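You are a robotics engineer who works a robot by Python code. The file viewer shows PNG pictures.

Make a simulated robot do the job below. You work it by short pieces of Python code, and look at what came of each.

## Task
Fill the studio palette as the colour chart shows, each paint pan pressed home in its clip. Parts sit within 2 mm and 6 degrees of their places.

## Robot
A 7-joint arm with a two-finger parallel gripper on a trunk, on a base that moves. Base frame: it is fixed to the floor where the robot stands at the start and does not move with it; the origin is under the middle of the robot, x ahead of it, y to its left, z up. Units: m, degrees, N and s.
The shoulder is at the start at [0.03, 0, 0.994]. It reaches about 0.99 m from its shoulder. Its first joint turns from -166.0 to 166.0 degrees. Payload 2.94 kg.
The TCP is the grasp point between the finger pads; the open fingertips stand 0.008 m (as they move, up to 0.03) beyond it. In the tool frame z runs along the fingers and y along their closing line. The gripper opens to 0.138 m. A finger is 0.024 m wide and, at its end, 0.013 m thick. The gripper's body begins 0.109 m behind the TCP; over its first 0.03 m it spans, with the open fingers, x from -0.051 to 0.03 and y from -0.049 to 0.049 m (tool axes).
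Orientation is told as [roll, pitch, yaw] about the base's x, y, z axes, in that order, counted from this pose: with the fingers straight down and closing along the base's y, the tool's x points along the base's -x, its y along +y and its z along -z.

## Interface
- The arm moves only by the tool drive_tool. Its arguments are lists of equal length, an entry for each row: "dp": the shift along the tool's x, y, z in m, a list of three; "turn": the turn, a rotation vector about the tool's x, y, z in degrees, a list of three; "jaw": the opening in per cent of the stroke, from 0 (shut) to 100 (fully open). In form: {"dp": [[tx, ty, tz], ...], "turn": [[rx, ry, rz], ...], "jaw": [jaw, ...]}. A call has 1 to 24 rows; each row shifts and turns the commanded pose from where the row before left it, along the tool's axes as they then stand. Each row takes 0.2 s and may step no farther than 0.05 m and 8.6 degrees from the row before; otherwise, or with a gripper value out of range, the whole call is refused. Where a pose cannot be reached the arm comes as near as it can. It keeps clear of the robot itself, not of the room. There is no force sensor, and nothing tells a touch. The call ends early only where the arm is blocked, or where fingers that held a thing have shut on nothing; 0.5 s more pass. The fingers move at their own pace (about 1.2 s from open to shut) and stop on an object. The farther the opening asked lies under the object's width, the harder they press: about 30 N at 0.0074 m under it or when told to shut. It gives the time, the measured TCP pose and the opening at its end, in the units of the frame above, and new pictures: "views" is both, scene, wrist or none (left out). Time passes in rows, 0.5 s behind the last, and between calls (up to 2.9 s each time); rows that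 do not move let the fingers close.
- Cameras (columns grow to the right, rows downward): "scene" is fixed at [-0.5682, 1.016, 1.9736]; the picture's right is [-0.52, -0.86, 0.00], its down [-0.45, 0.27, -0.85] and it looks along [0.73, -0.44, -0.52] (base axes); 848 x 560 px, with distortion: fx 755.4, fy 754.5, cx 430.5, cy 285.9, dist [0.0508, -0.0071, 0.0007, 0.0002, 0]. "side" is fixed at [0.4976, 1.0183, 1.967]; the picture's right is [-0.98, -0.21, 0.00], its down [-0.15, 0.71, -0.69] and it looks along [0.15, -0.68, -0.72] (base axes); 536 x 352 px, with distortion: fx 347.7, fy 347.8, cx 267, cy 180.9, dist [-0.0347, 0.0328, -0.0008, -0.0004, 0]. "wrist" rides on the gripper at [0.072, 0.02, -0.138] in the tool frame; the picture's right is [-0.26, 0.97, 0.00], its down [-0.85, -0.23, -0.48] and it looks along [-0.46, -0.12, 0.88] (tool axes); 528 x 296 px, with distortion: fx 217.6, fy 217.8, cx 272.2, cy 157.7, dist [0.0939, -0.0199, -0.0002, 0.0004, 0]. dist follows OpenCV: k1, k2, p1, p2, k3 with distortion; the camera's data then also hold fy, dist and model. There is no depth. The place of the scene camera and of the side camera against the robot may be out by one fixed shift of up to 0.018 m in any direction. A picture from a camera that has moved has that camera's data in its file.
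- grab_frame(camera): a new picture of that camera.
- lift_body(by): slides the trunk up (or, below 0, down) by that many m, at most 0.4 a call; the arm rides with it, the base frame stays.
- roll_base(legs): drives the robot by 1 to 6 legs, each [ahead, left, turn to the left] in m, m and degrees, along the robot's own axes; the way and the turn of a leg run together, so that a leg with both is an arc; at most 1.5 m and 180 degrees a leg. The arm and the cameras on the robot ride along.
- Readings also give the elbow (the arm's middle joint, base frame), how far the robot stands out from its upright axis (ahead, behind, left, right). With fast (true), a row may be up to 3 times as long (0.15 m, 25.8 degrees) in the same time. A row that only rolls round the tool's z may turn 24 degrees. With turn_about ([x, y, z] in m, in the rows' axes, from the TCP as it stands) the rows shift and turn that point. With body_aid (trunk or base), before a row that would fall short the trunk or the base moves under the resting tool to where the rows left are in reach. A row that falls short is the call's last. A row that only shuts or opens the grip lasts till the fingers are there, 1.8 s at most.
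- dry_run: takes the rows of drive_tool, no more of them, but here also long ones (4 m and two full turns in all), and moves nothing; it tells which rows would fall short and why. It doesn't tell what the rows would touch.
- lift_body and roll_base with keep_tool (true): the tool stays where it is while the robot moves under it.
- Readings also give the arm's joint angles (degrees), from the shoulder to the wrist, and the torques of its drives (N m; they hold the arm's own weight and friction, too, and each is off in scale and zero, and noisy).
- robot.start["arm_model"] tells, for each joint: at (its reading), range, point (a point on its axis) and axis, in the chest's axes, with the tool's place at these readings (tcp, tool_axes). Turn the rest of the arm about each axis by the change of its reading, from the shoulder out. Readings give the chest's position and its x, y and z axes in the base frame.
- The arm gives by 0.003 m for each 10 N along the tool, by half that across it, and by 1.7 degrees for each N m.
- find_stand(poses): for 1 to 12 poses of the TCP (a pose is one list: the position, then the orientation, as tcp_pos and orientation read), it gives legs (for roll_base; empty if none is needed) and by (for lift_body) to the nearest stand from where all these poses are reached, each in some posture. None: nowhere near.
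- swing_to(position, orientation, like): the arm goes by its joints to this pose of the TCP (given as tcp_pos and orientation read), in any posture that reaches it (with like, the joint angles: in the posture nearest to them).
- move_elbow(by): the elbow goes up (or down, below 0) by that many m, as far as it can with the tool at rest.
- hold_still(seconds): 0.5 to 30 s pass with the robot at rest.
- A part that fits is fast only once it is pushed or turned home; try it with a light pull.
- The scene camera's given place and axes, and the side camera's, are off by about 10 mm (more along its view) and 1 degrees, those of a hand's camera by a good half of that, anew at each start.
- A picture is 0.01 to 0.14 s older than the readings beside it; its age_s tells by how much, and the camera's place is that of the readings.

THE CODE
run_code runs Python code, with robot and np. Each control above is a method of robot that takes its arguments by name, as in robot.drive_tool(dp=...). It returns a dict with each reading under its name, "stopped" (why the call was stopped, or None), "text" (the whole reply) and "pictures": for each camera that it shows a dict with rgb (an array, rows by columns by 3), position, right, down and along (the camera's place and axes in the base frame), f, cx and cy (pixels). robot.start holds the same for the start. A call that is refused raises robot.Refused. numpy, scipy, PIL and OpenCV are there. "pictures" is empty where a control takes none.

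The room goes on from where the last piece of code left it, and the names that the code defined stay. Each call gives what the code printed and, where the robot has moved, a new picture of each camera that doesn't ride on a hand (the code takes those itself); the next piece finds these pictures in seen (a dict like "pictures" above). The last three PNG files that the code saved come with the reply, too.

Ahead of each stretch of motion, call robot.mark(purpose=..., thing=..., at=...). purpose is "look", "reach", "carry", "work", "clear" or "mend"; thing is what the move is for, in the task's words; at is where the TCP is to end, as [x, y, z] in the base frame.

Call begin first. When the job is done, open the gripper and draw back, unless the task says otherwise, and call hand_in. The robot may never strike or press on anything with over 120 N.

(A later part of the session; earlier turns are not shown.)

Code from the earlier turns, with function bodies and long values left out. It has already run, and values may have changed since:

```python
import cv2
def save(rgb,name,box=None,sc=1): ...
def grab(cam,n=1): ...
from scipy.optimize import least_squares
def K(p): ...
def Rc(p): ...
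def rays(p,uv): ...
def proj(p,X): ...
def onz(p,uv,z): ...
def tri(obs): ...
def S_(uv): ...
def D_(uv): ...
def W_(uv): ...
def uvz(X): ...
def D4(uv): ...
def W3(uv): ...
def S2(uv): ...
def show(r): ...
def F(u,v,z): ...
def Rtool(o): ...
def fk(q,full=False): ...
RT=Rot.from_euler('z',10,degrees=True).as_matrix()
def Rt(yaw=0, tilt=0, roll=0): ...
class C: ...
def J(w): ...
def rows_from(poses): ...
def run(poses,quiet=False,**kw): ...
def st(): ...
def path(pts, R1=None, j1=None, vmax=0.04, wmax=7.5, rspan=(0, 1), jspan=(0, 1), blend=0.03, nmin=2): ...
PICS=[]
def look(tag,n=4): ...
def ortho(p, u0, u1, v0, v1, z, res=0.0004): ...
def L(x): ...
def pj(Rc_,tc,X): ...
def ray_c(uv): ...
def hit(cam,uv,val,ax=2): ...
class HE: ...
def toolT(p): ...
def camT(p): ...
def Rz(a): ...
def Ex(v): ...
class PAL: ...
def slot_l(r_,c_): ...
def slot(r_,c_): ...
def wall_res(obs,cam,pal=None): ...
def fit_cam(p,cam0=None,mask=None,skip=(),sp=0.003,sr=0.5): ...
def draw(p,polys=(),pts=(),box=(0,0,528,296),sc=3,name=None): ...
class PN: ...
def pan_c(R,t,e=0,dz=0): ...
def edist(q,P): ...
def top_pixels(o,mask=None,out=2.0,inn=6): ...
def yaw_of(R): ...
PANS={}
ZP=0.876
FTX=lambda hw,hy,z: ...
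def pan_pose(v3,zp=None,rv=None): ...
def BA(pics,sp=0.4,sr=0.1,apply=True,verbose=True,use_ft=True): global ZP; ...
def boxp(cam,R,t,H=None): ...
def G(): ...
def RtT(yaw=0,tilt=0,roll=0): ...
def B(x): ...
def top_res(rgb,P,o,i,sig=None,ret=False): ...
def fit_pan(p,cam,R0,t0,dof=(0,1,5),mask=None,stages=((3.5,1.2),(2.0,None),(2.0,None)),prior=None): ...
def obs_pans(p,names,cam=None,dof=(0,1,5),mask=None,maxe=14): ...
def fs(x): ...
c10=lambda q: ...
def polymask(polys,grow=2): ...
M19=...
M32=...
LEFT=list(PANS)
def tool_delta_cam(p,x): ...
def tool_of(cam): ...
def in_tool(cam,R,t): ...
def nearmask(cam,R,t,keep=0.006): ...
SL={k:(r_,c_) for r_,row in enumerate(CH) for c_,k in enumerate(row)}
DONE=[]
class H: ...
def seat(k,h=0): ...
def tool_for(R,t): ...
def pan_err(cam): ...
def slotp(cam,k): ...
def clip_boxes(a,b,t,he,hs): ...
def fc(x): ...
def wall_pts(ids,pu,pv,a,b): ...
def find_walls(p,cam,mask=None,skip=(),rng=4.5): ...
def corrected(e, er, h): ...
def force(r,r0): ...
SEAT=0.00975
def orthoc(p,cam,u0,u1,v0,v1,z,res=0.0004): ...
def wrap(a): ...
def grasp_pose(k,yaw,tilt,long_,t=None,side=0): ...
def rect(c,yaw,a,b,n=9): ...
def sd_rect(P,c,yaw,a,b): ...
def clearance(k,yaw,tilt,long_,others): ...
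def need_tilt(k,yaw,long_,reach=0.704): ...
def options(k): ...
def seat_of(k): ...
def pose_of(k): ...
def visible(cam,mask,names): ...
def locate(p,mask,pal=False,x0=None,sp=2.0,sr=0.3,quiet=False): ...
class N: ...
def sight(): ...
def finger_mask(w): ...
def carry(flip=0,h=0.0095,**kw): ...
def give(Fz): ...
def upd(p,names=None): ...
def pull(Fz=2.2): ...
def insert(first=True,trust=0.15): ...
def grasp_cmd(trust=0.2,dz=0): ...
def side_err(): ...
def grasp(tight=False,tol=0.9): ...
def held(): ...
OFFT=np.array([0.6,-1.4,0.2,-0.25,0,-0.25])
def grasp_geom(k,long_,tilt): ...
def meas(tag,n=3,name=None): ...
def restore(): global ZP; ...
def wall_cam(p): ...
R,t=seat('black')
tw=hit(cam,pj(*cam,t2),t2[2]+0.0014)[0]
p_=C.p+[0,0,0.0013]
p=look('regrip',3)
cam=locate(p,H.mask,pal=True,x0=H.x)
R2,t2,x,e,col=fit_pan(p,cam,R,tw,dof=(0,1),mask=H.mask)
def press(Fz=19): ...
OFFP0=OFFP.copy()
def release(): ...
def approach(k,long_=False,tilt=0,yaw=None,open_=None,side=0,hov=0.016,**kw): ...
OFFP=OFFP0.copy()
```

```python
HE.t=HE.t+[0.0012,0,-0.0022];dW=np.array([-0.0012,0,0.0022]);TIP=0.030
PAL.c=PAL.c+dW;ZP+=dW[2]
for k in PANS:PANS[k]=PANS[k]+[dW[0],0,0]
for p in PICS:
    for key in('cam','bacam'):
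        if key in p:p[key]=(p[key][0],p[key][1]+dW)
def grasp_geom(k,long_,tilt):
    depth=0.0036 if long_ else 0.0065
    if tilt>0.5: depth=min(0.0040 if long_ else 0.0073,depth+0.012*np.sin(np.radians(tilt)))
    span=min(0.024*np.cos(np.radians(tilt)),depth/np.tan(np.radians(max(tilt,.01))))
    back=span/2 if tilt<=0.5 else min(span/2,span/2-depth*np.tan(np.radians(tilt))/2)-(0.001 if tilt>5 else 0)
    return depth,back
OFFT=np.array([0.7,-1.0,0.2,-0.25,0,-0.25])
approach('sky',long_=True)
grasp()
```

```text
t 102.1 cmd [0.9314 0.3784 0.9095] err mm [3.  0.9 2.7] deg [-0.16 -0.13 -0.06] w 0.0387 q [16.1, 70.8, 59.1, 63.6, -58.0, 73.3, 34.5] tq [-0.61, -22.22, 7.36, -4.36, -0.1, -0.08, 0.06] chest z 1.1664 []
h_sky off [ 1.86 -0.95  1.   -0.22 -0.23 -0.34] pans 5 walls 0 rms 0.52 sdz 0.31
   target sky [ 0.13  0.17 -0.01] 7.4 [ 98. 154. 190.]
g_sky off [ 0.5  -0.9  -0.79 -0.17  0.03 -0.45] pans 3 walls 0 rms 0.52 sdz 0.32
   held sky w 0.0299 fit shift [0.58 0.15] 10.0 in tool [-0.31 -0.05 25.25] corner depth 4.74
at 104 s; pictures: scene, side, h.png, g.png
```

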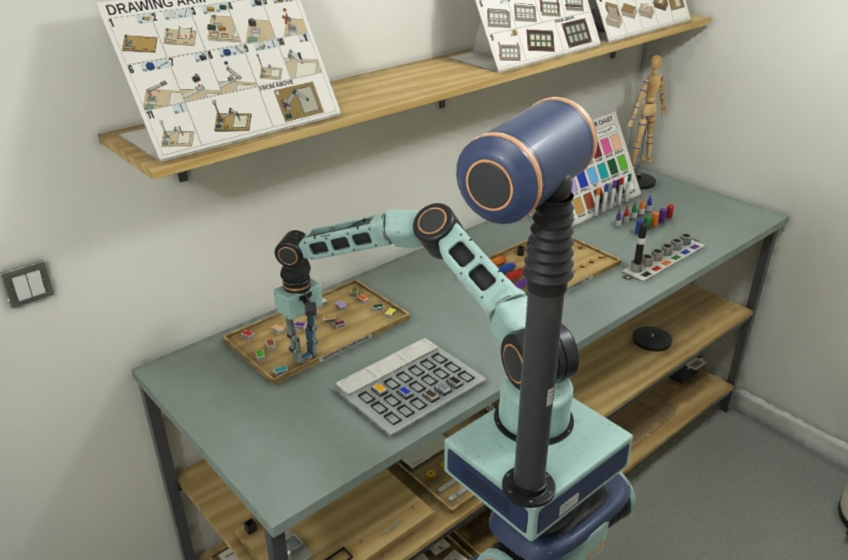

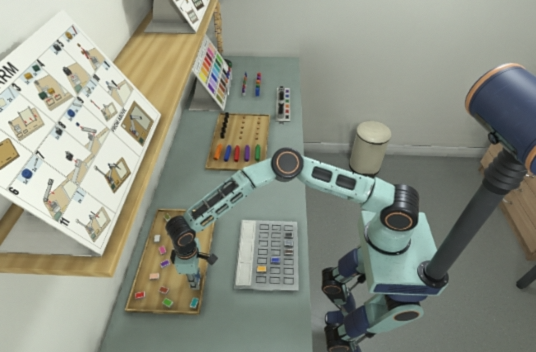

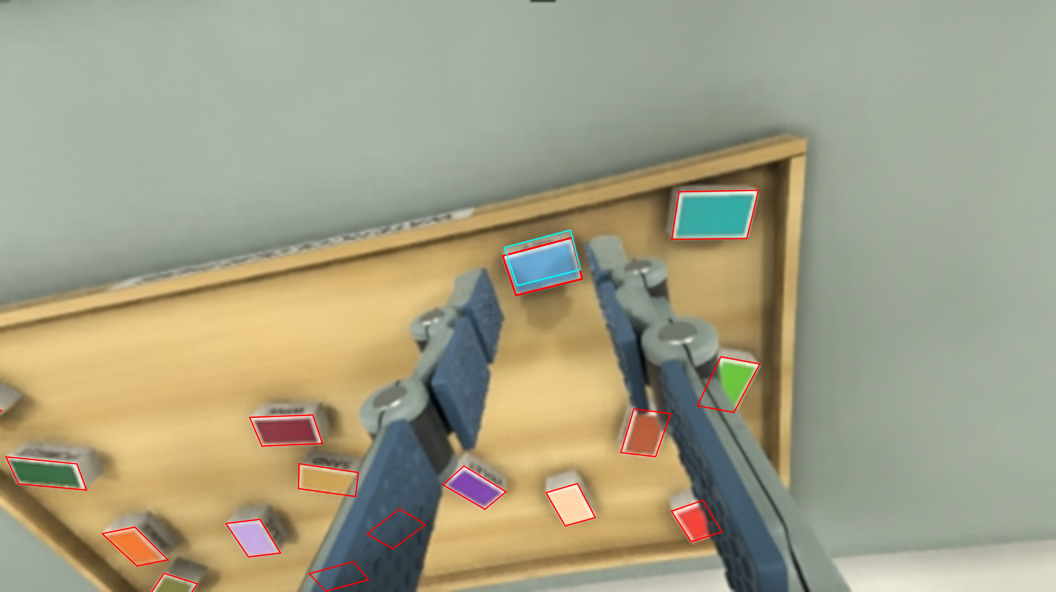

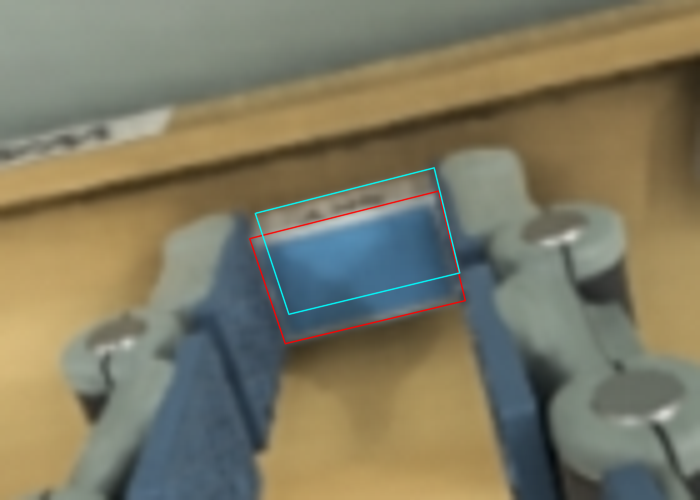

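```python
def visible(cam,mask,names,frac=0.85):
    out=[]
    for k in names:
        R,t=pose_of(k);c=(t-cam[1])@cam[0]
        if c[2]<0.03 or np.hypot(*c[:2])/c[2]>1.3: continue
        q=pj(*cam,pan_c(R,t));P=np.round(np.array([np.linspace(q[i],q[(i+1)%4],12) for i in range(4)])).astype(int)
        ok=(P[...,0]>2)&(P[...,0]<525)&(P[...,1]>3)&(P[...,1]<293)
        ok&=~mask[np.clip(P[...,1],0,295),np.clip(P[...,0],0,527)]
        if ok.mean()>=frac and ok.mean(1).min()>0.5:out.append(k)
    return out
def locate(p,mask,pal=False,x0=None,sp=2.0,sr=0.3,quiet=False):
    x=np.zeros(6) if x0 is None else np.array(x0,float);xp=x.copy();cam=tool_delta_cam(p,x)
    skip=[SL[k] for k in DONE]+([SL[H.k]] if H.k else [])
    for it,rng in enumerate([4,2.5]):
        ob={}
        for k in visible(cam,mask,DONE if pal else LEFT):
            R,t,d,e,col=fit_pan(p,cam,*pose_of(k),mask=mask,stages=((3.5,1.2),(2.0,None)) if it==0 else ((2.0,None),))
            if e<12.5 and np.abs(d[:2]).max()<(6 if it==0 else 1.5):ob[k]=pj(*cam,pan_c(R,t))
        p['sobs' if pal else 'pobs']=ob
        p['wobs']=find_walls(p,cam,mask,skip,rng) if pal else np.zeros((0,6))
        def f(x):
            cam=tool_delta_cam(p,x);o=[(x-xp)[:3]/sp,(x-xp)[3:]/sr]
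            if len(p['wobs']):o.append(wall_res(p['wobs'],cam)/0.2)
            for k,q in ob.items():o.append((pj(*cam,pan_c(*pose_of(k)))-q).ravel()/0.2)
            return np.concatenate(o)
        so=least_squares(f,x,loss='soft_l1');x=so.x;cam=tool_delta_cam(p,x)
    p['cam']=cam;p['x']=x;p['sdx']=np.sqrt(np.diag(np.linalg.inv(so.jac.T@so.jac)))
    p['info']='off %s pans %d walls %d rms %.2f sdz %.2f'%(np.round(x,2),len(ob),len(p['wobs']),np.sqrt(np.mean(np.r_[f(x)[6:],0]**2)),p['sdx'][2])
    if not quiet:print(p['tag'],p['info'])
    return cam
MW={}
def fmask(w):
    # finger outline for an opening w, from the outlines drawn at 19.4 and 32.4 mm
    key=round(w*1000)
    if key not in MW:
        base,w0=(M19,0.0194) if w<0.026 else (M32,0.0324)
        lab=cv2.connectedComponents(base.astype(np.uint8))[1];out=np.zeros_like(base)
        for i in(1,2):
            m=(lab==i).astype(np.uint8);s_=1 if np.nonzero(m)[1].mean()>272 else -1
            yy,xx=np.mgrid[:296,:528].astype(np.float32);g=(w-w0)/2*1000*s_*np.interp(yy,[120,180,296],[1.3,1.8,3.0]).astype(np.float32)
            out|=cv2.remap(m,(xx-g*.97).astype(np.float32),(yy+g*.25).astype(np.float32),cv2.INTER_NEAREST,borderMode=cv2.BORDER_REPLICATE)>0
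        MW[key]=out
    return MW[key]
finger_mask=fmask
def sight():
    k=N.k;p=look('h_'+k,3);m=fmask(p['w']);cam=locate(p,m,x0=OFFT,sp=1.0,sr=0.2)
    R,t,x,e,col=fit_pan(p,cam,*pan_pose(PANS[k]),mask=m)
    print('   target',k,np.round(x,2),round(e,1),np.round(col[0]))
    N.R,N.t,N.pic=R,t,p
    draw(p,sum([boxp(cam,*pan_pose(PANS[j]))[:1] for j in p['pobs']],[])+boxp(cam,R,t),name='h.png',sc=2)
LEFT.append('sky');held()
```

```text
g_sky off [ 0.53 -0.81 -0.95 -0.2   0.01 -0.48] pans 3 walls 0 rms 0.48 sdz 0.25
   held sky w 0.0299 fit shift [0.88 0.17] 10.1 in tool [-0.25  0.05 25.09] corner depth 4.9
Traceback (most recent call last):
  File "code59", line 52, in <module>
    LEFT.append('sky');held()
                       ~~~~^^
  File "code43", line 34, in held
    assert abs(w-(0.0303 if N.long else 0.0193))<0.0015 and np.abs(x).max()<0.8
           ^^^^^^^^^^^^^^^^^^^^^^^^^^^^^^^^^^^^^^^^^^^^^^^^^^^^^^^^^^^^^^^^^^^^
AssertionError
at 104 s; pictures: g.png
```

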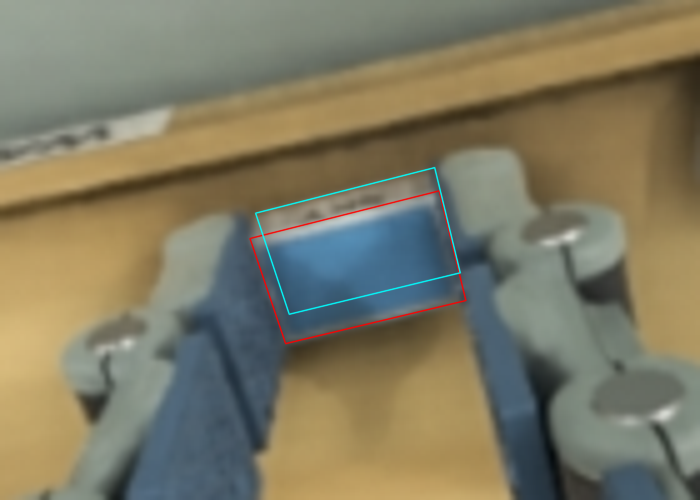

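```python
p=H.pic;cam=p['cam'];print(list(p['pobs']),visible(cam,H.mask,LEFT))
for k in LEFT:
    if k in visible(cam,H.mask,LEFT,0.5):print(k,fit_pan(p,cam,*pose_of(k),mask=H.mask)[2:4])
q=dict(p);q['rgb']=p['rgb']*(1-0.4*H.mask[...,None]);draw(q,sum([boxp(cam,*pan_pose(PANS[j]))[:1] for j in LEFT],[]),name='a.png')
for p in PICS:
    if p['tag'][:2] in('g_','h_') and 'cam' in p:print(p['tag'],np.round((RT.T@p['tp']-tool_of(p['cam'])[1])*1000,1),np.round((RT.T@(p['position']-p['tR']@HE.t0)-tool_of(p['cam'])[1])*1000,1),np.round(p['x'],2))
```

```text
['peach', 'teal', 'wine'] ['peach', 'teal', 'wine']
peach (array([ 0.0181, -0.0143,  0.0813]), np.float64(4.688034401280868))
teal (array([ 0.0067, -0.0079,  0.4694]), np.float64(7.399492568974536))
wine (array([-0.0023,  0.0135,  0.3975]), np.float64(7.952548260732942))
g_umber [0.2 2.8 0.7] [-0.6  2.2  3.1] [ 0.89 -0.94  0.58 -0.02 -0.09 -0.09]
h_cobalt [0.4 2.3 0.1] [-1.4  2.7  2. ] [-0.69 -1.62  0.47 -0.42  0.02 -0.22]
g_cobalt [0.1 1.9 1.2] [-1.   1.6  2.5] [ 1.67 -0.34  0.03 -0.37 -0.05 -0.35]
h_amber [-0.1  0.8  1. ] [-0.7  1.2  3.4] [ 1.53 -0.42 -0.42 -0.23  0.03 -0.41]
g_amber [0.9 1.2 1.4] [-0.6  0.1  2.8] [ 1.03 -1.6  -0.69 -0.43 -0.05 -0.45]
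h_grey [0.9 1.5 1.5] [ 0.2 -0.9  2.8] [-0.1  -3.2   0.59 -0.18 -0.04 -0.22]
h_grey [1.2 1.  0.5] [-0.7  0.1  3.4] [ 0.37 -2.13  0.89 -0.35 -0.23 -0.09]
g_grey [0.6 1.1 0. ] [-1.1 -0.6  1.9] [ 0.54 -2.27  0.69 -0.25  0.12 -0.54]
h_black [-0.   1.7  1.1] [-1.5  0.4  2.5] [ 1.63 -0.07  0.52 -0.26  0.29 -0.12]
g_black [1.1 1.4 0.4] [1.2 0.2 2.1] [ 0.89 -0.79 -0.06 -0.15 -0.15 -0.44]
h_sky [1.1 1.8 1.7] [-1.   1.2  2.9] [ 1.86 -0.95  1.   -0.22 -0.23 -0.34]
g_sky [-0.1  0.7  1.2] [-1.3 -0.8  2.8] [ 0.5  -0.9  -0.79 -0.17  0.03 -0.45]
g_sky [-0.2  0.6  1.3] [-1.3 -0.9  3. ] [ 0.53 -0.81 -0.95 -0.2   0.01 -0.48]
at 104 s; pictures: a.png
```

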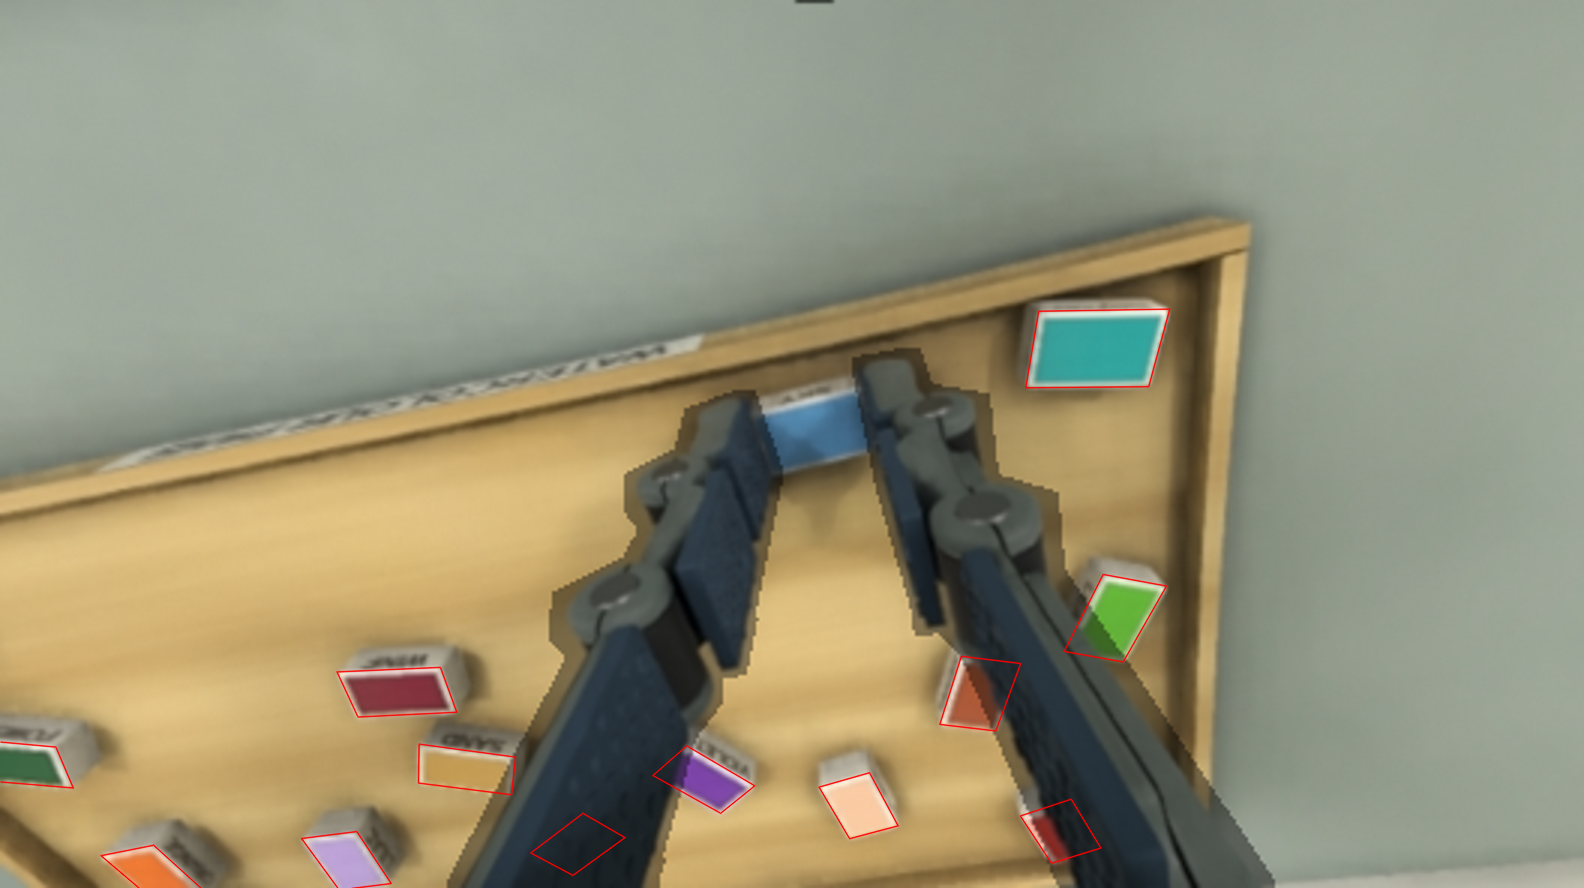

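```python
def read_prior(p):
    a=(RT.T@(p['tp']-p['cp']))*1000-[0.5,1.4,0.9];b=(RT.T@(p['position']-p['tR']@HE.t0-p['cp']))*1000-[-0.75,0.6,2.7]
    return (a+b)/2
def held():
    k=N.k;w=C.r['width']
    if k in LEFT:LEFT.remove(k)
    H.mask=fmask(w)
    p=look('g_'+k,3);cam=locate(p,H.mask,x0=np.r_[0.7*read_prior(p)+0.3*N.xe[:3],N.xe[3:]],sp=np.array([.6,.7,.35]),sr=0.15)
    Q,s_=tool_of(cam)
    n=N.R[:,2];y=Q[:,1];n=n-y*(n@y);n/=np.linalg.norm(n);R=np.c_[np.cross(y,n),y,n]
    if N.long: R=R@Rz(90)
    t=N.t-y*((N.t-s_)@y+0.00022)
    R2,t2,x,e,col=fit_pan(p,cam,R,t,dof=(1,) if N.long else (0,),mask=H.mask)
    H.R,H.t=in_tool(cam,R,t2);H.k=k;H.flip=0;H.long=N.long;H.tilt=N.tilt;H.pic=p
    H.depth=(t2-s_-Q@[.012,0,TIP])@n*1000
    print('   held',k,'w',w,'fit shift',np.round(x,2),round(e,1),'in tool',np.round(H.t*1000,2),'corner depth',round(H.depth,2))
    draw(p,boxp(cam,R,t2),box=(200,90,340,190),sc=5,name='g.png')
    assert abs(w-(0.0302 if N.long else 0.0193))<0.0015 and np.abs(x).max()<(0.8 if p['pobs'] else 2) and H.depth<(4.6 if N.long else 8.4)
def meas(tag,n=3,name=None):
    p=look(tag+'_'+H.k,n);x0=np.r_[OFFP,0,0,0]
    if tag in('press','pull'):
        Q,s_=tool_for(*seat(H.k));x0=np.r_[(s_-toolT(p)[1])*1000,H.x[3:]]
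    elif H.x is not None: x0=H.x
    cam=locate(p,H.mask,pal=True,x0=x0,quiet=True);e,er,R,t=pan_err(cam)
    if tag not in('press','pull'):H.x=p['x']
    x,ee=fit_pan(p,cam,R,t,dof=(1,) if H.long else (0,),mask=H.mask)[2:4]
    if tag=='over':H.slip0=x.copy()
    else:x=x-H.slip0
    print(' ',tag,'ERR',np.round(e,2),np.round(er,2),'| slip',np.round(x,2),round(ee,1),'|',p['info'])
    if name: draw(p,boxp(cam,R,t)+[(q,(255,255,0)) for q in p['sobs'].values()],pts=p['wobs'][:,1:3],sc=2,name=name)
    H.e,H.er,H.slip=e,er,x
    if tag=='over':assert np.abs(x).max()<0.6,'pan moved in hand'
    return e,er
def grasp(tight=False,tol=0.9,check=None):
    trust=0.25;dep=grasp_geom(N.k,N.long,N.tilt)[0]
    if tight:
        for dz in [0.0045,0.003]:
            p_,R_=grasp_cmd(trust,dep+dz);run(path([p_],R_,vmax=0.008,nmin=1),quiet=True);sight();trust=0.7
            print('   side err',round(side_err(),2))
            if abs(side_err())<tol:break
    check=(N.long or N.tilt>3) if check is None else check
    p_,R_=grasp_cmd(trust,0.0003 if check else 0)
    ps=path([p_],R_,vmax=0.012 if not tight else 0.008)
    if check:
        run(ps,quiet=True);p=look('d_'+N.k,3);LEFT.remove(N.k)
        cam=locate(p,fmask(p['w']),x0=np.r_[0.7*read_prior(p)+0.3*N.xe[:3],N.xe[3:]],sp=np.array([.6,.7,.35]),sr=0.15);N.xe=p['x']
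        Q,s_=tool_of(cam);d=(N.t-s_-Q@[.012,0,TIP])@N.R[:,2];print('   depth',round(d*1000,2))
        ps=[]
        if not -0.0008<d-dep<0.0003: p_=p_+[0,0,d-dep+0.0002];ps=[(p_,R_,C.jaw)]
    run(ps+[(p_,R_,0)],quiet=True)
    held()
robot.mark(purpose='mend',thing='sky paint pan',at=L(C.p+[0,0,0.0012]))
p0=C.p.copy();jr=J(0.036);p1=p0+[0,0,0.0012]
run([(p0,C.R,jr)]*3+[(p1,C.R,jr)]*2+[(p1,C.R,0)],quiet=True);H.k=None;held()
OFFP=np.array([0.8,0.0,0.6])
carry(flip=180);
```

```text
g_sky off [ 1.04 -0.5   0.09 -0.2   0.01 -0.5 ] pans 3 walls 0 rms 0.31 sdz 0.20
   held sky w 0.0299 fit shift [0.45] 11.5 in tool [ 0.56 -0.22 27.33] corner depth 2.66
t 109.5 cmd [0.6634 0.2447 0.9081] err mm [1.3 0.6 1.2] deg [-0.22 -0.22 -0.03] w 0.0299 q [63.8, 60.5, 77.3, 130.2, -73.8, 62.4, -30.9] tq [-0.83, -12.42, 7.77, -3.06, -0.1, -0.07, 0.04] chest z 1.1667 []
  over ERR [ 0.04  0.77 10.13] [0.11 0.05 0.01] | slip [-0.12] 9.0 | off [0.87 0.71 1.24 0.11 0.05 0.01] pans 1 walls 43 rms 1.07 sdz 0.15
at 109 s; pictures: scene, side, g.png, p.png
```

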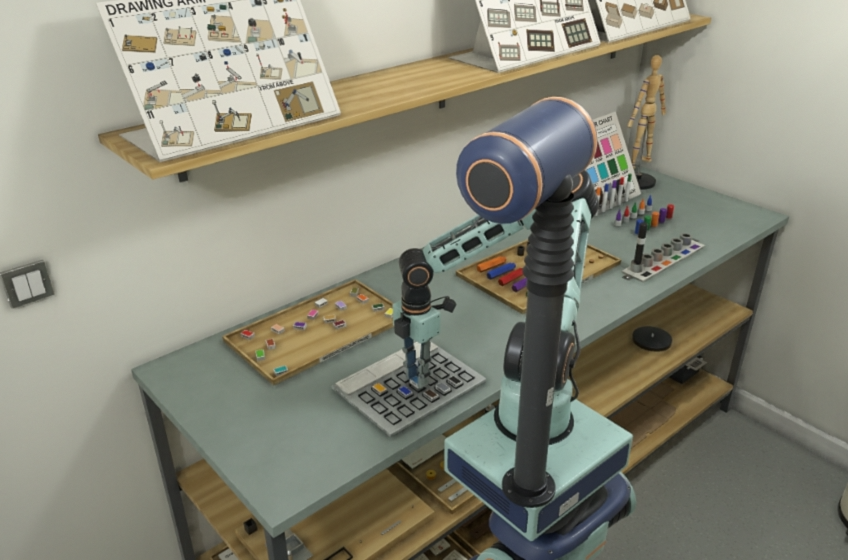

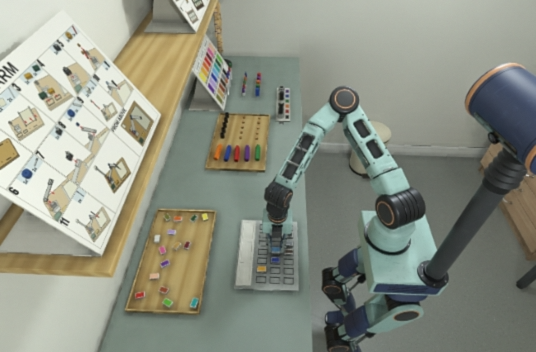

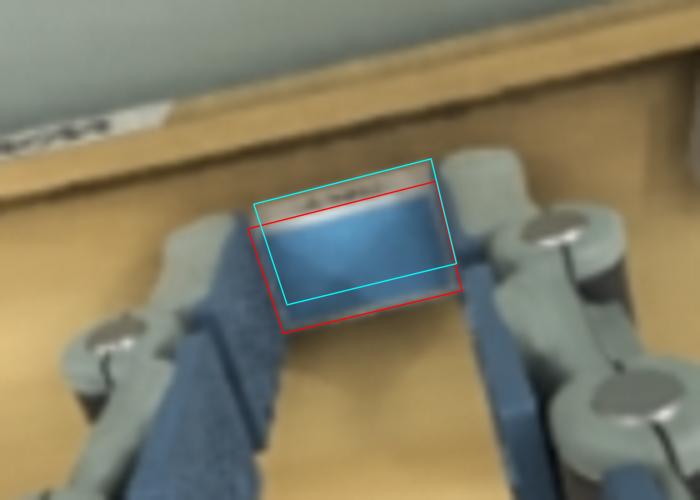

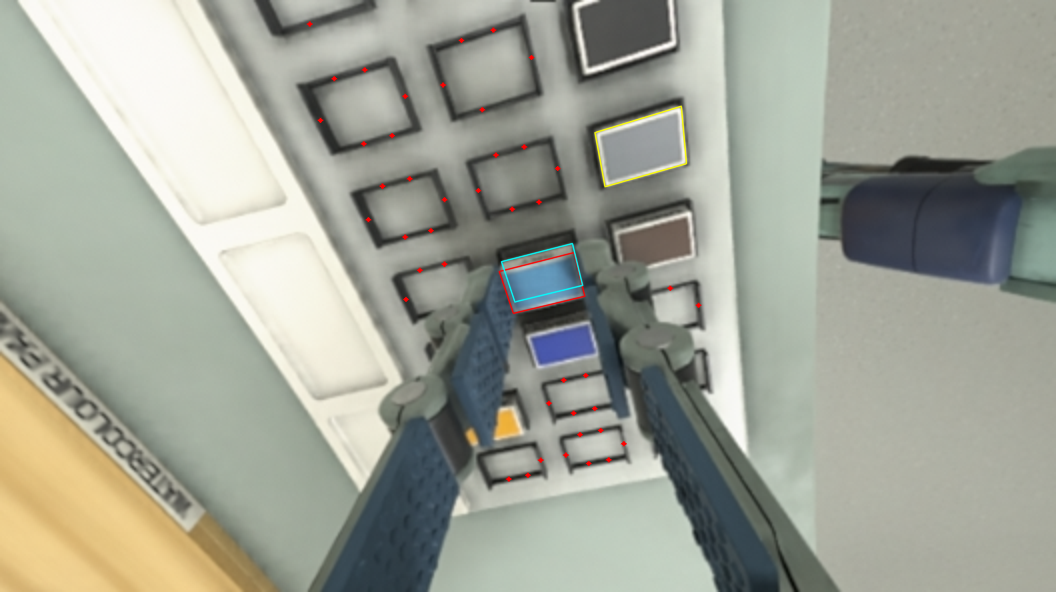

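```python
insert();pull();release()
```

```text
mouth ERR [-0.55 -0.36  4.03] [ 0.07  0.04 -0.1 ] | slip [0.07] 8.5 | off [ 0.28 -0.29  1.43  0.01 -0.03 -0.14] pans 1 walls 44 rms 1.22 sdz 0.15
  press ERR [-0.07 -0.08  0.  ] [ 0.16  0.24 -0.05] | slip [0.1] 7.8 | off [ 0.58 -0.26  7.13  0.09  0.17 -0.09] pans 1 walls 44 rms 1.20 sdz 0.14
    press force [-0.8 -3.1 17.8]
  pull ERR [-0.08 -0.08 -0.01] [ 0.18  0.2  -0.06] | slip [0.08] 8.1 | off [ 0.55 -0.28  1.03  0.11  0.12 -0.1 ] pans 1 walls 44 rms 1.21 sdz 0.14
    pull force [ 0.8 -1.7 -2.7] moved [-0.01 -0.   -0.01] held back -0.4
  released sky w 0.034 pan off seat [-0.19 -0.07 -0.06] 6.2 off [-0.39  0.46  1.26  0.11  0.15 -0.08] pans 1 walls 40 rms 1.14 sdz 0.16
at 113 s; pictures: scene, side, p.png
```

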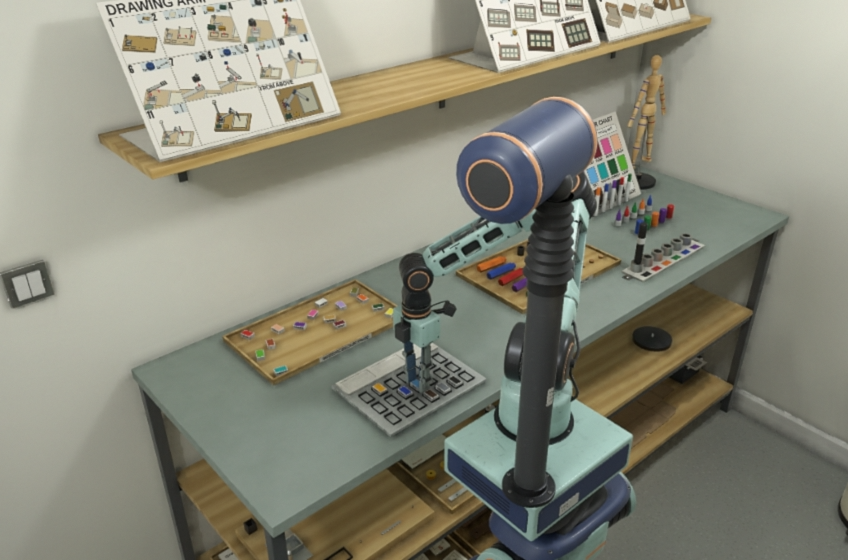

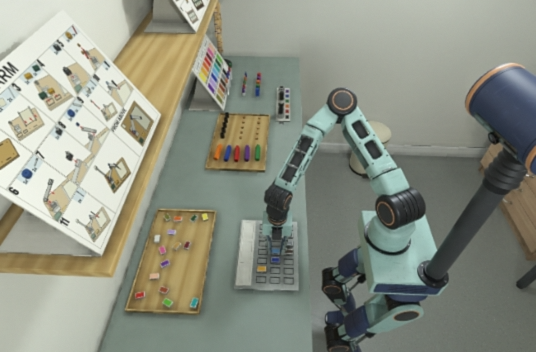

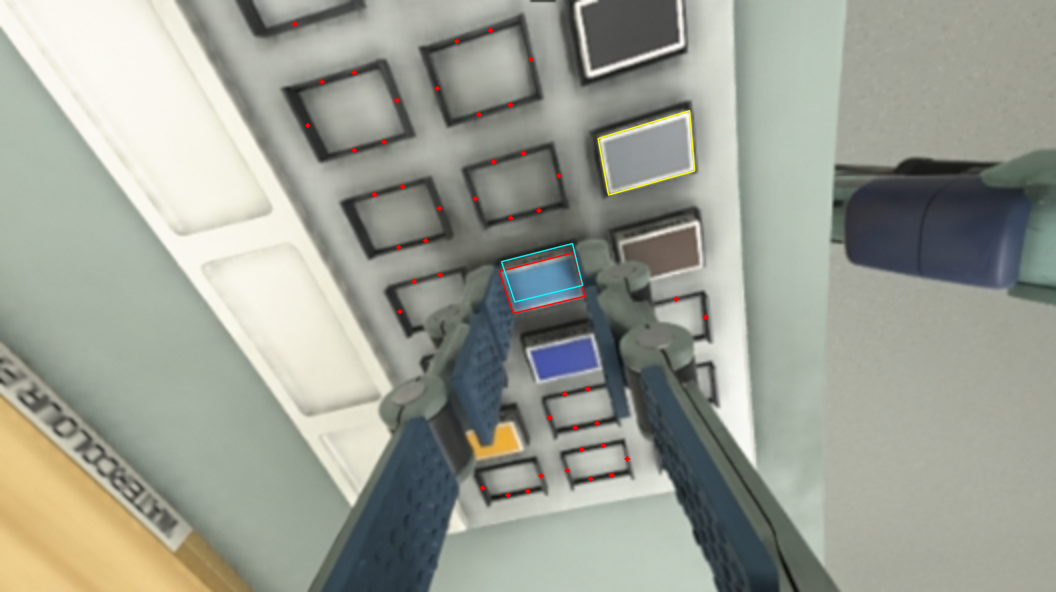

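```python
_mark=robot.mark
approach('ochre',long_=True,tilt=6)
```

```text
t 117.5 cmd [1.0279 0.2366 0.9104] err mm [1.7 0.8 1.7] deg [-0.33  0.03 -0.2 ] w 0.0392 q [14.5, 78.5, 54.1, 33.8, -57.6, 76.5, 40.5] tq [-0.13, -24.75, 4.4, -4.81, -0.26, -0.19, 0.03] chest z 1.1647 []
h_ochre off [ 0.21 -2.16  1.03 -0.28 -0.06 -0.31] pans 6 walls 0 rms 0.37 sdz 0.06
   target ochre [ 0.1  -0.05  0.03] 8.3 [164. 131.  75.]
at 117 s; pictures: scene, side, h.png
```

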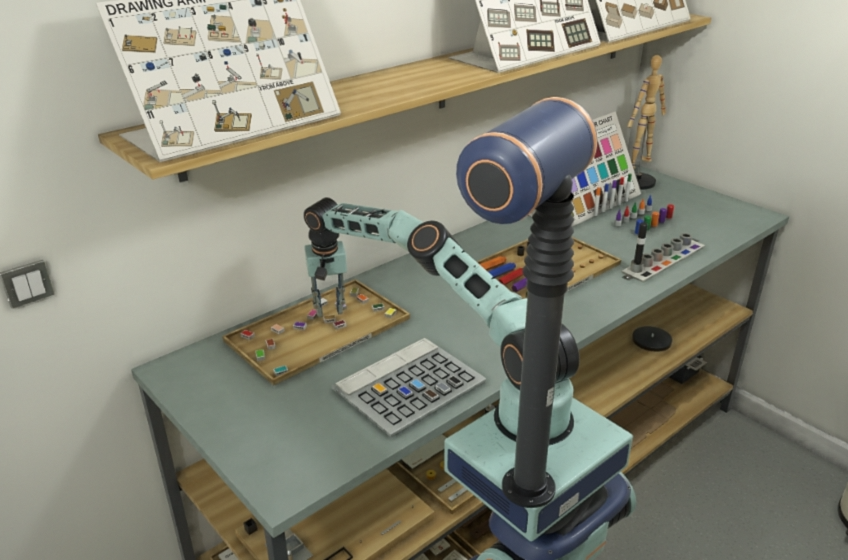

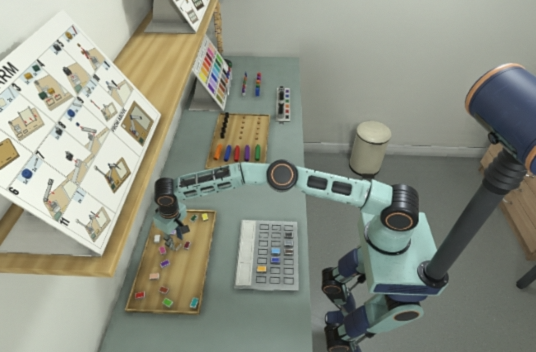

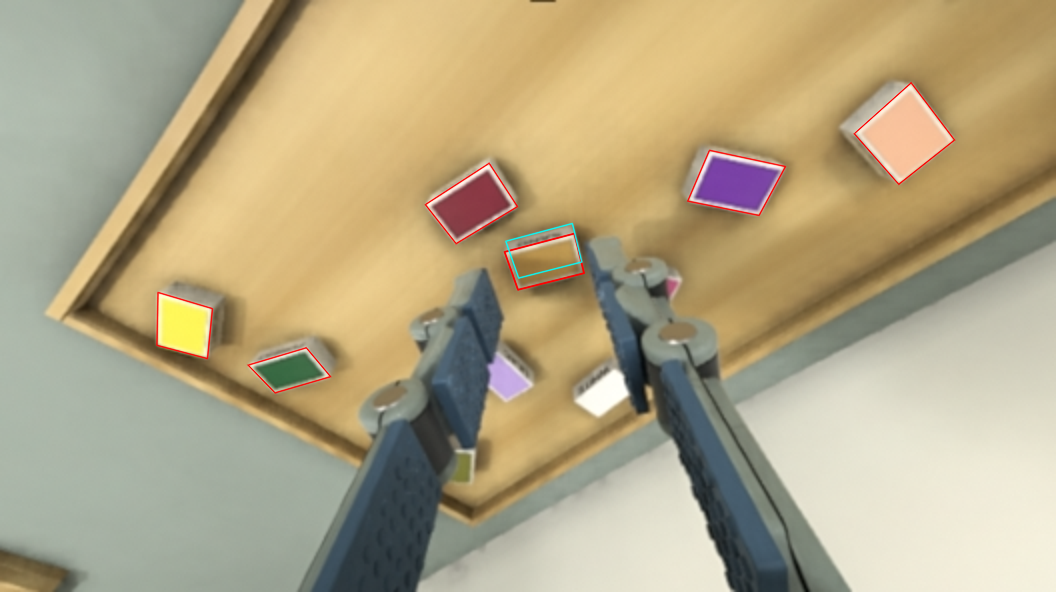

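```python
grasp();carry(flip=0);
```

```text
d_ochre off [ 0.64 -1.56  1.38 -0.25  0.05 -0.55] pans 5 walls 0 rms 0.41 sdz 0.05
   depth 2.72
g_ochre off [ 0.62 -2.14  1.06 -0.25  0.07 -0.54] pans 5 walls 0 rms 0.36 sdz 0.05
   held ochre w 0.0302 fit shift [-0.15] 9.7 in tool [ 1.14 -0.22 26.99] corner depth 4.12
t 122.8 cmd [0.6169 0.32   0.9076] err mm [ 0.9 -0.5  1.6] deg [-0.25 -0.02 -0.12] w 0.0302 q [29.7, 30.0, 50.2, 136.9, -52.4, 37.2, 153.4] tq [-0.37, -11.13, 3.57, -3.81, -0.15, 0.06, -0.01] chest z 1.1646 []
  over ERR [-1.72 -1.2   9.93] [-0.51  0.02 -0.27] | slip [-0.2] 11.1 | off [-0.9  -0.96  1.01 -0.51  0.02 -0.27] pans 2 walls 48 rms 0.99 sdz 0.23
at 123 s; pictures: scene, side, g.png, p.png
```

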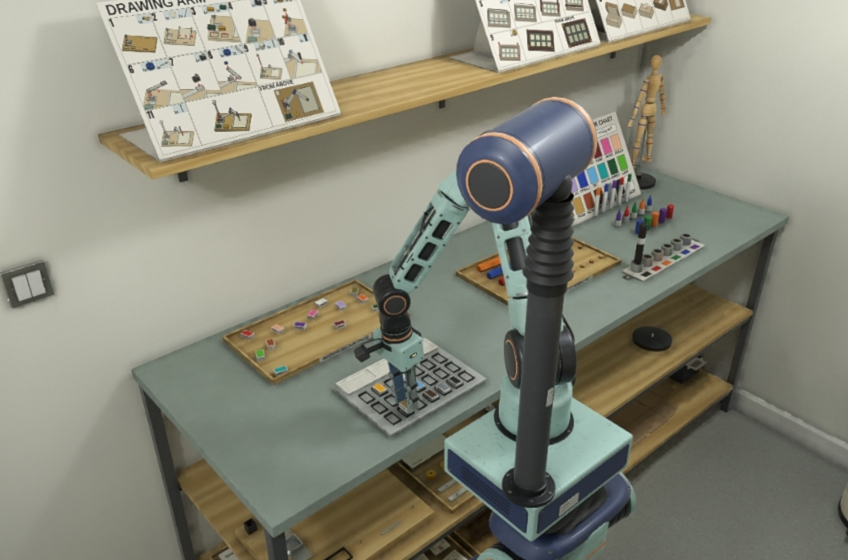

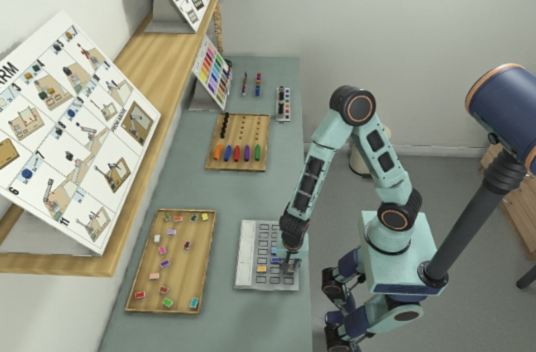

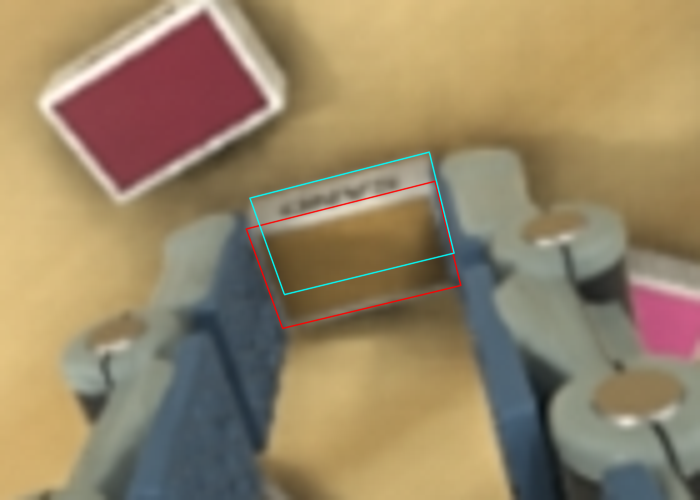

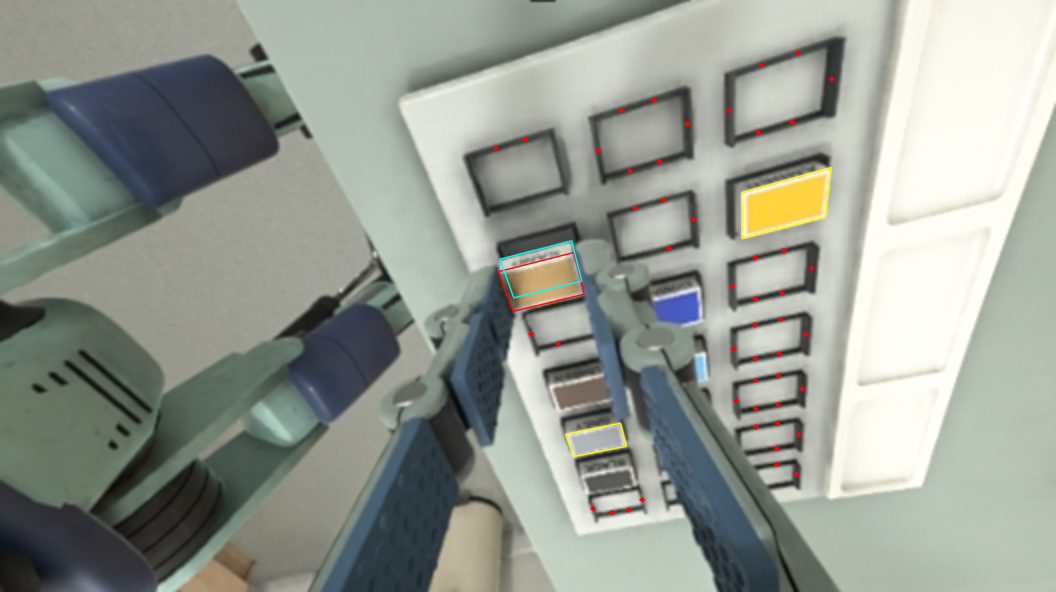

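```python
insert(trust=0.65);pull();release()
```

```text
mouth ERR [0.02 0.48 7.13] [ 0.21  0.1  -0.26] | slip [0.15] 9.7 | off [-0.22 -0.24  1.21 -0.16  0.09 -0.45] pans 2 walls 48 rms 0.97 sdz 0.23
  mouth ERR [-0.04  0.93  3.27] [ 0.25  0.16 -0.21] | slip [0.17] 8.9 | off [-0.23  0.52  1.18 -0.06  0.17 -0.47] pans 2 walls 50 rms 0.93 sdz 0.21
  mouth ERR [0.1  0.55 3.44] [ 0.29  0.21 -0.24] | slip [0.17] 9.4 | off [-0.08  0.79  1.62  0.04  0.25 -0.55] pans 2 walls 50 rms 0.95 sdz 0.21
  mouth ERR [0.08 0.19 3.3 ] [0.08 0.   0.21] | slip [0.17] 9.0 | off [-0.11  0.91  1.92 -0.1   0.1  -0.16] pans 2 walls 48 rms 0.94 sdz 0.22
  press ERR [-0.41 -0.16 -0.5 ] [ 0.02 -0.16  0.24] | slip [0.19] 8.8 | off [-0.65  0.99  7.09 -0.16 -0.06 -0.13] pans 2 walls 49 rms 0.94 sdz 0.21
    press force [-0.6  0.2 16.8]
  pull ERR [-0.38 -0.21 -0.5 ] [ 0.16 -0.06  0.28] | slip [0.17] 8.6 | off [-0.56  0.57  1.54 -0.02  0.04 -0.09] pans 2 walls 49 rms 0.96 sdz 0.21
    pull force [-1.4  1.8 -0.8] moved [ 0.03 -0.05 -0.  ] held back -0.39
  released ochre w 0.0339 pan off seat [-0.47  0.02  0.26] 9.9 off [ 0.73  0.47  2.33  0.07  0.   -0.06] pans 2 walls 47 rms 0.97 sdz 0.21
at 128 s; pictures: scene, side, p.png
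```

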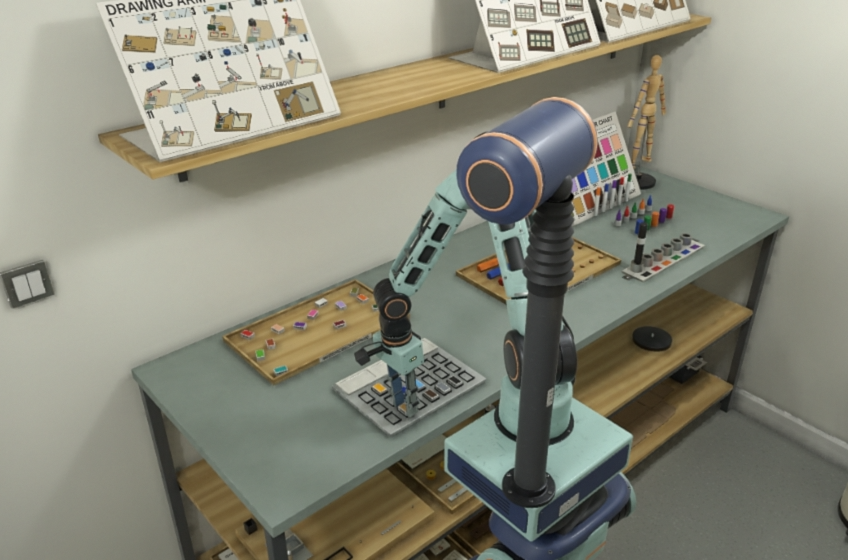

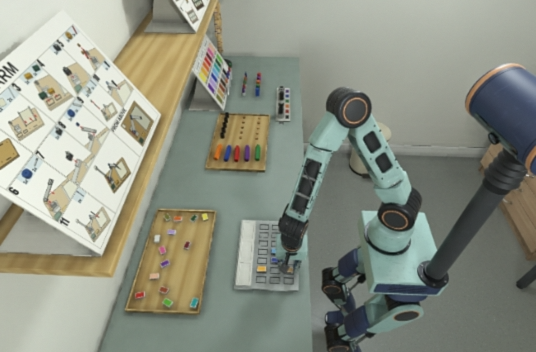

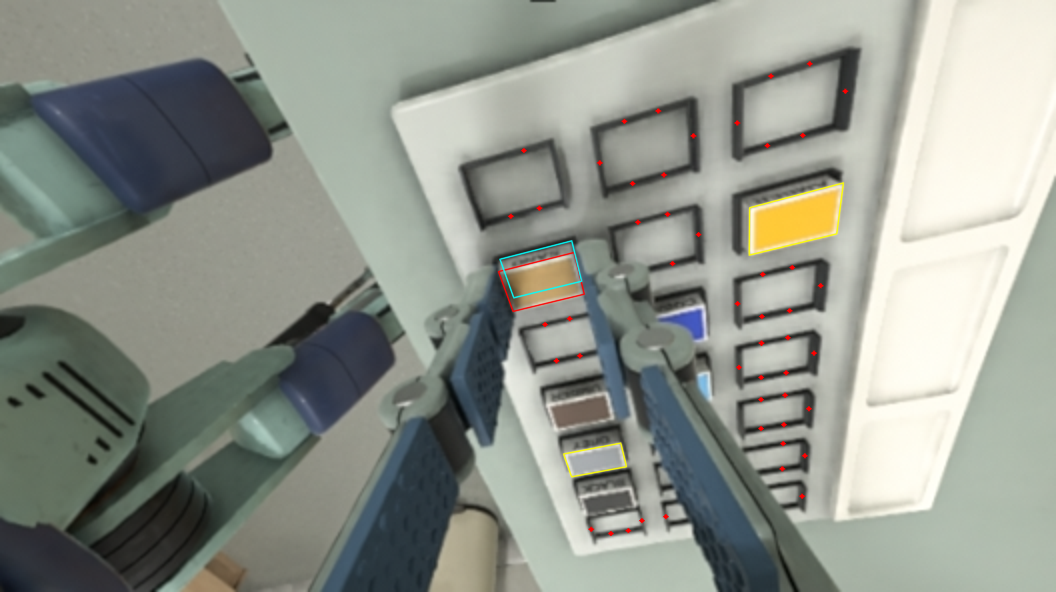

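```python
PAL.dze=0.0015;PAL.so=np.zeros(2)
def wall_pts(ids,pu,pv,a,b):
    X=np.c_[(1-ids[:,0])*pu+ids[:,2]*a+PAL.so[0],(3-ids[:,1])*pv+ids[:,3]*b+PAL.so[1],ids[:,4]*PAL.dze]
    D=np.zeros_like(X);D[np.arange(len(ids)),ids[:,4].astype(int)]=1
    return X,D
sel=[p for p in PICS if p['tag'].split('_')[0] in('over','pull','rel') and '_' in p['tag']]
for p in sel:
    tg,k0=p['tag'].split('_');m=fmask(p['w']);names=DONE[:DONE.index(k0)+(tg=='rel')];p['sobs']={}
    for k in visible(p['cam'],m,names,0.7):
        R,t,x,e,col=fit_pan(p,p['cam'],*seat_of(k),mask=m)
        if e<12:p['sobs'][k]=pj(*p['cam'],pan_c(R,t))
def fpal(x):
    global SEAT
    PAL.pu,PAL.a,PAL.b,PAL.dze,SEAT=x[:5]/1000;PAL.so=x[5:7]/1000;o=[]
    for i,p in enumerate(sel):
        d=x[7+6*i:13+6*i];cam=(Ex(d[3:])@p['cam'][0],p['cam'][1]+d[:3]/1000)
        o.append(wall_res(p['wobs'],cam)/0.15)
        for k,q in p['sobs'].items():o.append((pj(*cam,pan_c(*seat_of(k)))-q).ravel()/0.2)
    return np.concatenate(o)
x0=np.r_[np.array([PAL.pu,PAL.a,PAL.b,PAL.dze,SEAT,0,0])*1000,np.zeros(6*len(sel))];print(x0[:7],np.std(fpal(x0)),len(sel),sum(len(p['sobs']) for p in sel))
so=least_squares(fpal,x0,loss='soft_l1',max_nfev=15);print(so.x[:7],np.std(fpal(so.x)))
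for i,p in enumerate(sel):
    if p['tag'].startswith('pull'):
        d=so.x[7+6*i:13+6*i];cam=(Ex(d[3:])@p['cam'][0],p['cam'][1]+d[:3]/1000);f=lambda c:(lambda Q,s_:s_+Q@[0,0,.026])(*tool_of(c));print(p['tag'],np.round((f(cam)-f(p['cam']))*1000,2))
```

```text
[46.9291 16.2851 10.846   1.5     9.75    0.      0.    ] 1.1047839585453871 20 29
[47.2007 16.4076 10.8525  1.3175  9.6348  0.1644  0.0677] 0.8847974491117642
pull_cobalt [-0.04  0.06  0.1 ]
pull_amber [0.14 0.12 0.16]
pull_amber [0.13 0.12 0.16]
pull_grey [-0.21  0.07  0.  ]
pull_black [-0.15 -0.01  0.53]
pull_black [-0.16 -0.01  0.54]
pull_black [-0.16 -0.01  0.48]
pull_sky [-0.01 -0.03  0.47]
pull_ochre [0.04 0.25 0.35]
at 128 s; pictures: none, as the robot has not moved
```

```python
def press(Fz=19):
    e,er=H.e,H.er;H.rfree=C.r
    ps_,R_=corrected(e*[.5,.6,1],er*0,0);H.ps=ps_
    robot.mark(purpose='work',thing=H.k+' paint pan',at=L(ps_))
    run([(ps_+[0,0,h/1000],R_,0) for h in(2.2,0.4) if h<e[2]]+[(ps_+give(-Fz*.5),R_,0),(ps_+give(-Fz),R_,0)],quiet=True)
    H.e1,_=meas('press');f1=force(C.r,H.rfree);print('    press force',np.round(f1,1))
    assert abs(H.e1[2]-0.2)<0.9 and np.abs(H.e1[:2]).max()<0.55,'not seated'
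OFFT=np.array([0.7,-1.3,0.6,-0.25,0,-0.35]);OFFP=np.array([0.5,0,1.2])
approach('rose',long_=True,tilt=17.5)
```

```text
t 132.4 cmd [1.0746 0.2561 0.9111] err mm [2.6 0.3 0.7] deg [-0.1   0.11 -0.16] w 0.0385 q [17.3, 83.8, 67.7, 29.2, -60.8, 68.6, -23.1] tq [-0.01, -25.13, 5.16, -3.63, 0.06, -0.57, 0.03] chest z 1.165 []
h_rose off [ 0.72 -0.65  0.7   0.02 -0.05 -0.32] pans 8 walls 0 rms 0.72 sdz 0.05
   target rose [-0.02  0.12 -0.02] 6.8 [192.  91. 131.]
at 132 s; pictures: scene, side, h.png
```

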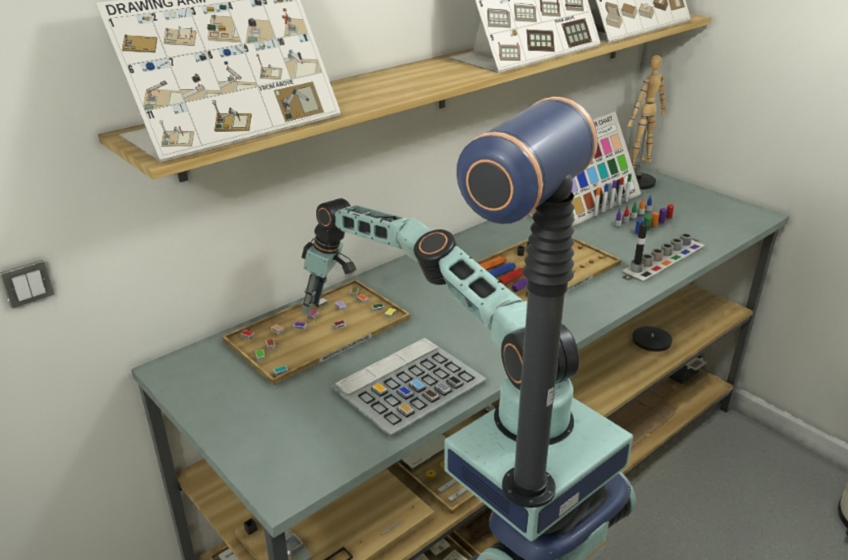

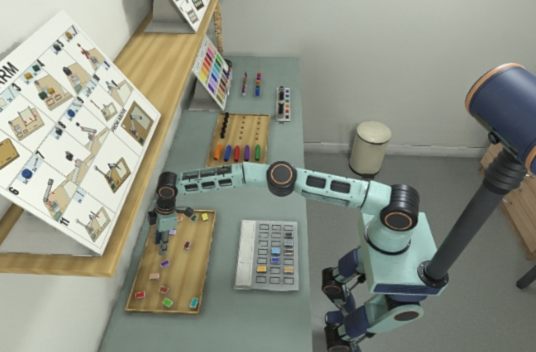

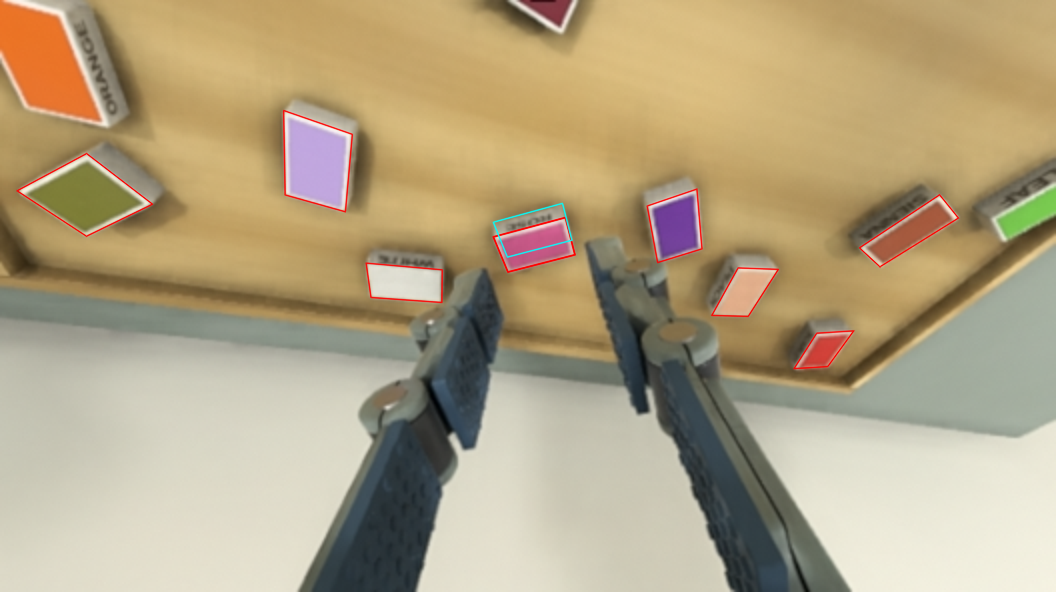

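```python
print(side_err())
grasp();carry(flip=180);
```

```text
0.4916565794788321
d_rose off [-0.05 -1.75  1.18 -0.27 -0.07 -0.18] pans 4 walls 0 rms 0.99 sdz 0.15
   depth 3.14
g_rose off [-0.02 -1.76  0.62 -0.22 -0.13 -0.15] pans 5 walls 0 rms 1.04 sdz 0.12
   held rose w 0.0301 fit shift [0.] 8.2 in tool [ 5.34 -0.22 27.53] corner depth 4.37
t 137.5 cmd [0.7109 0.1667 0.908 ] err mm [ 1.  -0.6  3.4] deg [-0.15  0.17  0.1 ] w 0.0301 q [78.3, 74.9, 80.4, 113.7, -63.6, 66.6, -62.5] tq [-1.02, -14.64, 9.82, -1.67, 0.28, -0.33, 0.08] chest z 1.1647 []
  over ERR [-1.51 -0.52 10.54] [ 0.12  0.12 -0.04] | slip [0.09] 9.6 | off [-0.95 -0.58  2.23  0.12  0.12 -0.04] pans 2 walls 41 rms 0.59 sdz 0.18
at 137 s; pictures: scene, side, g.png, p.png
```

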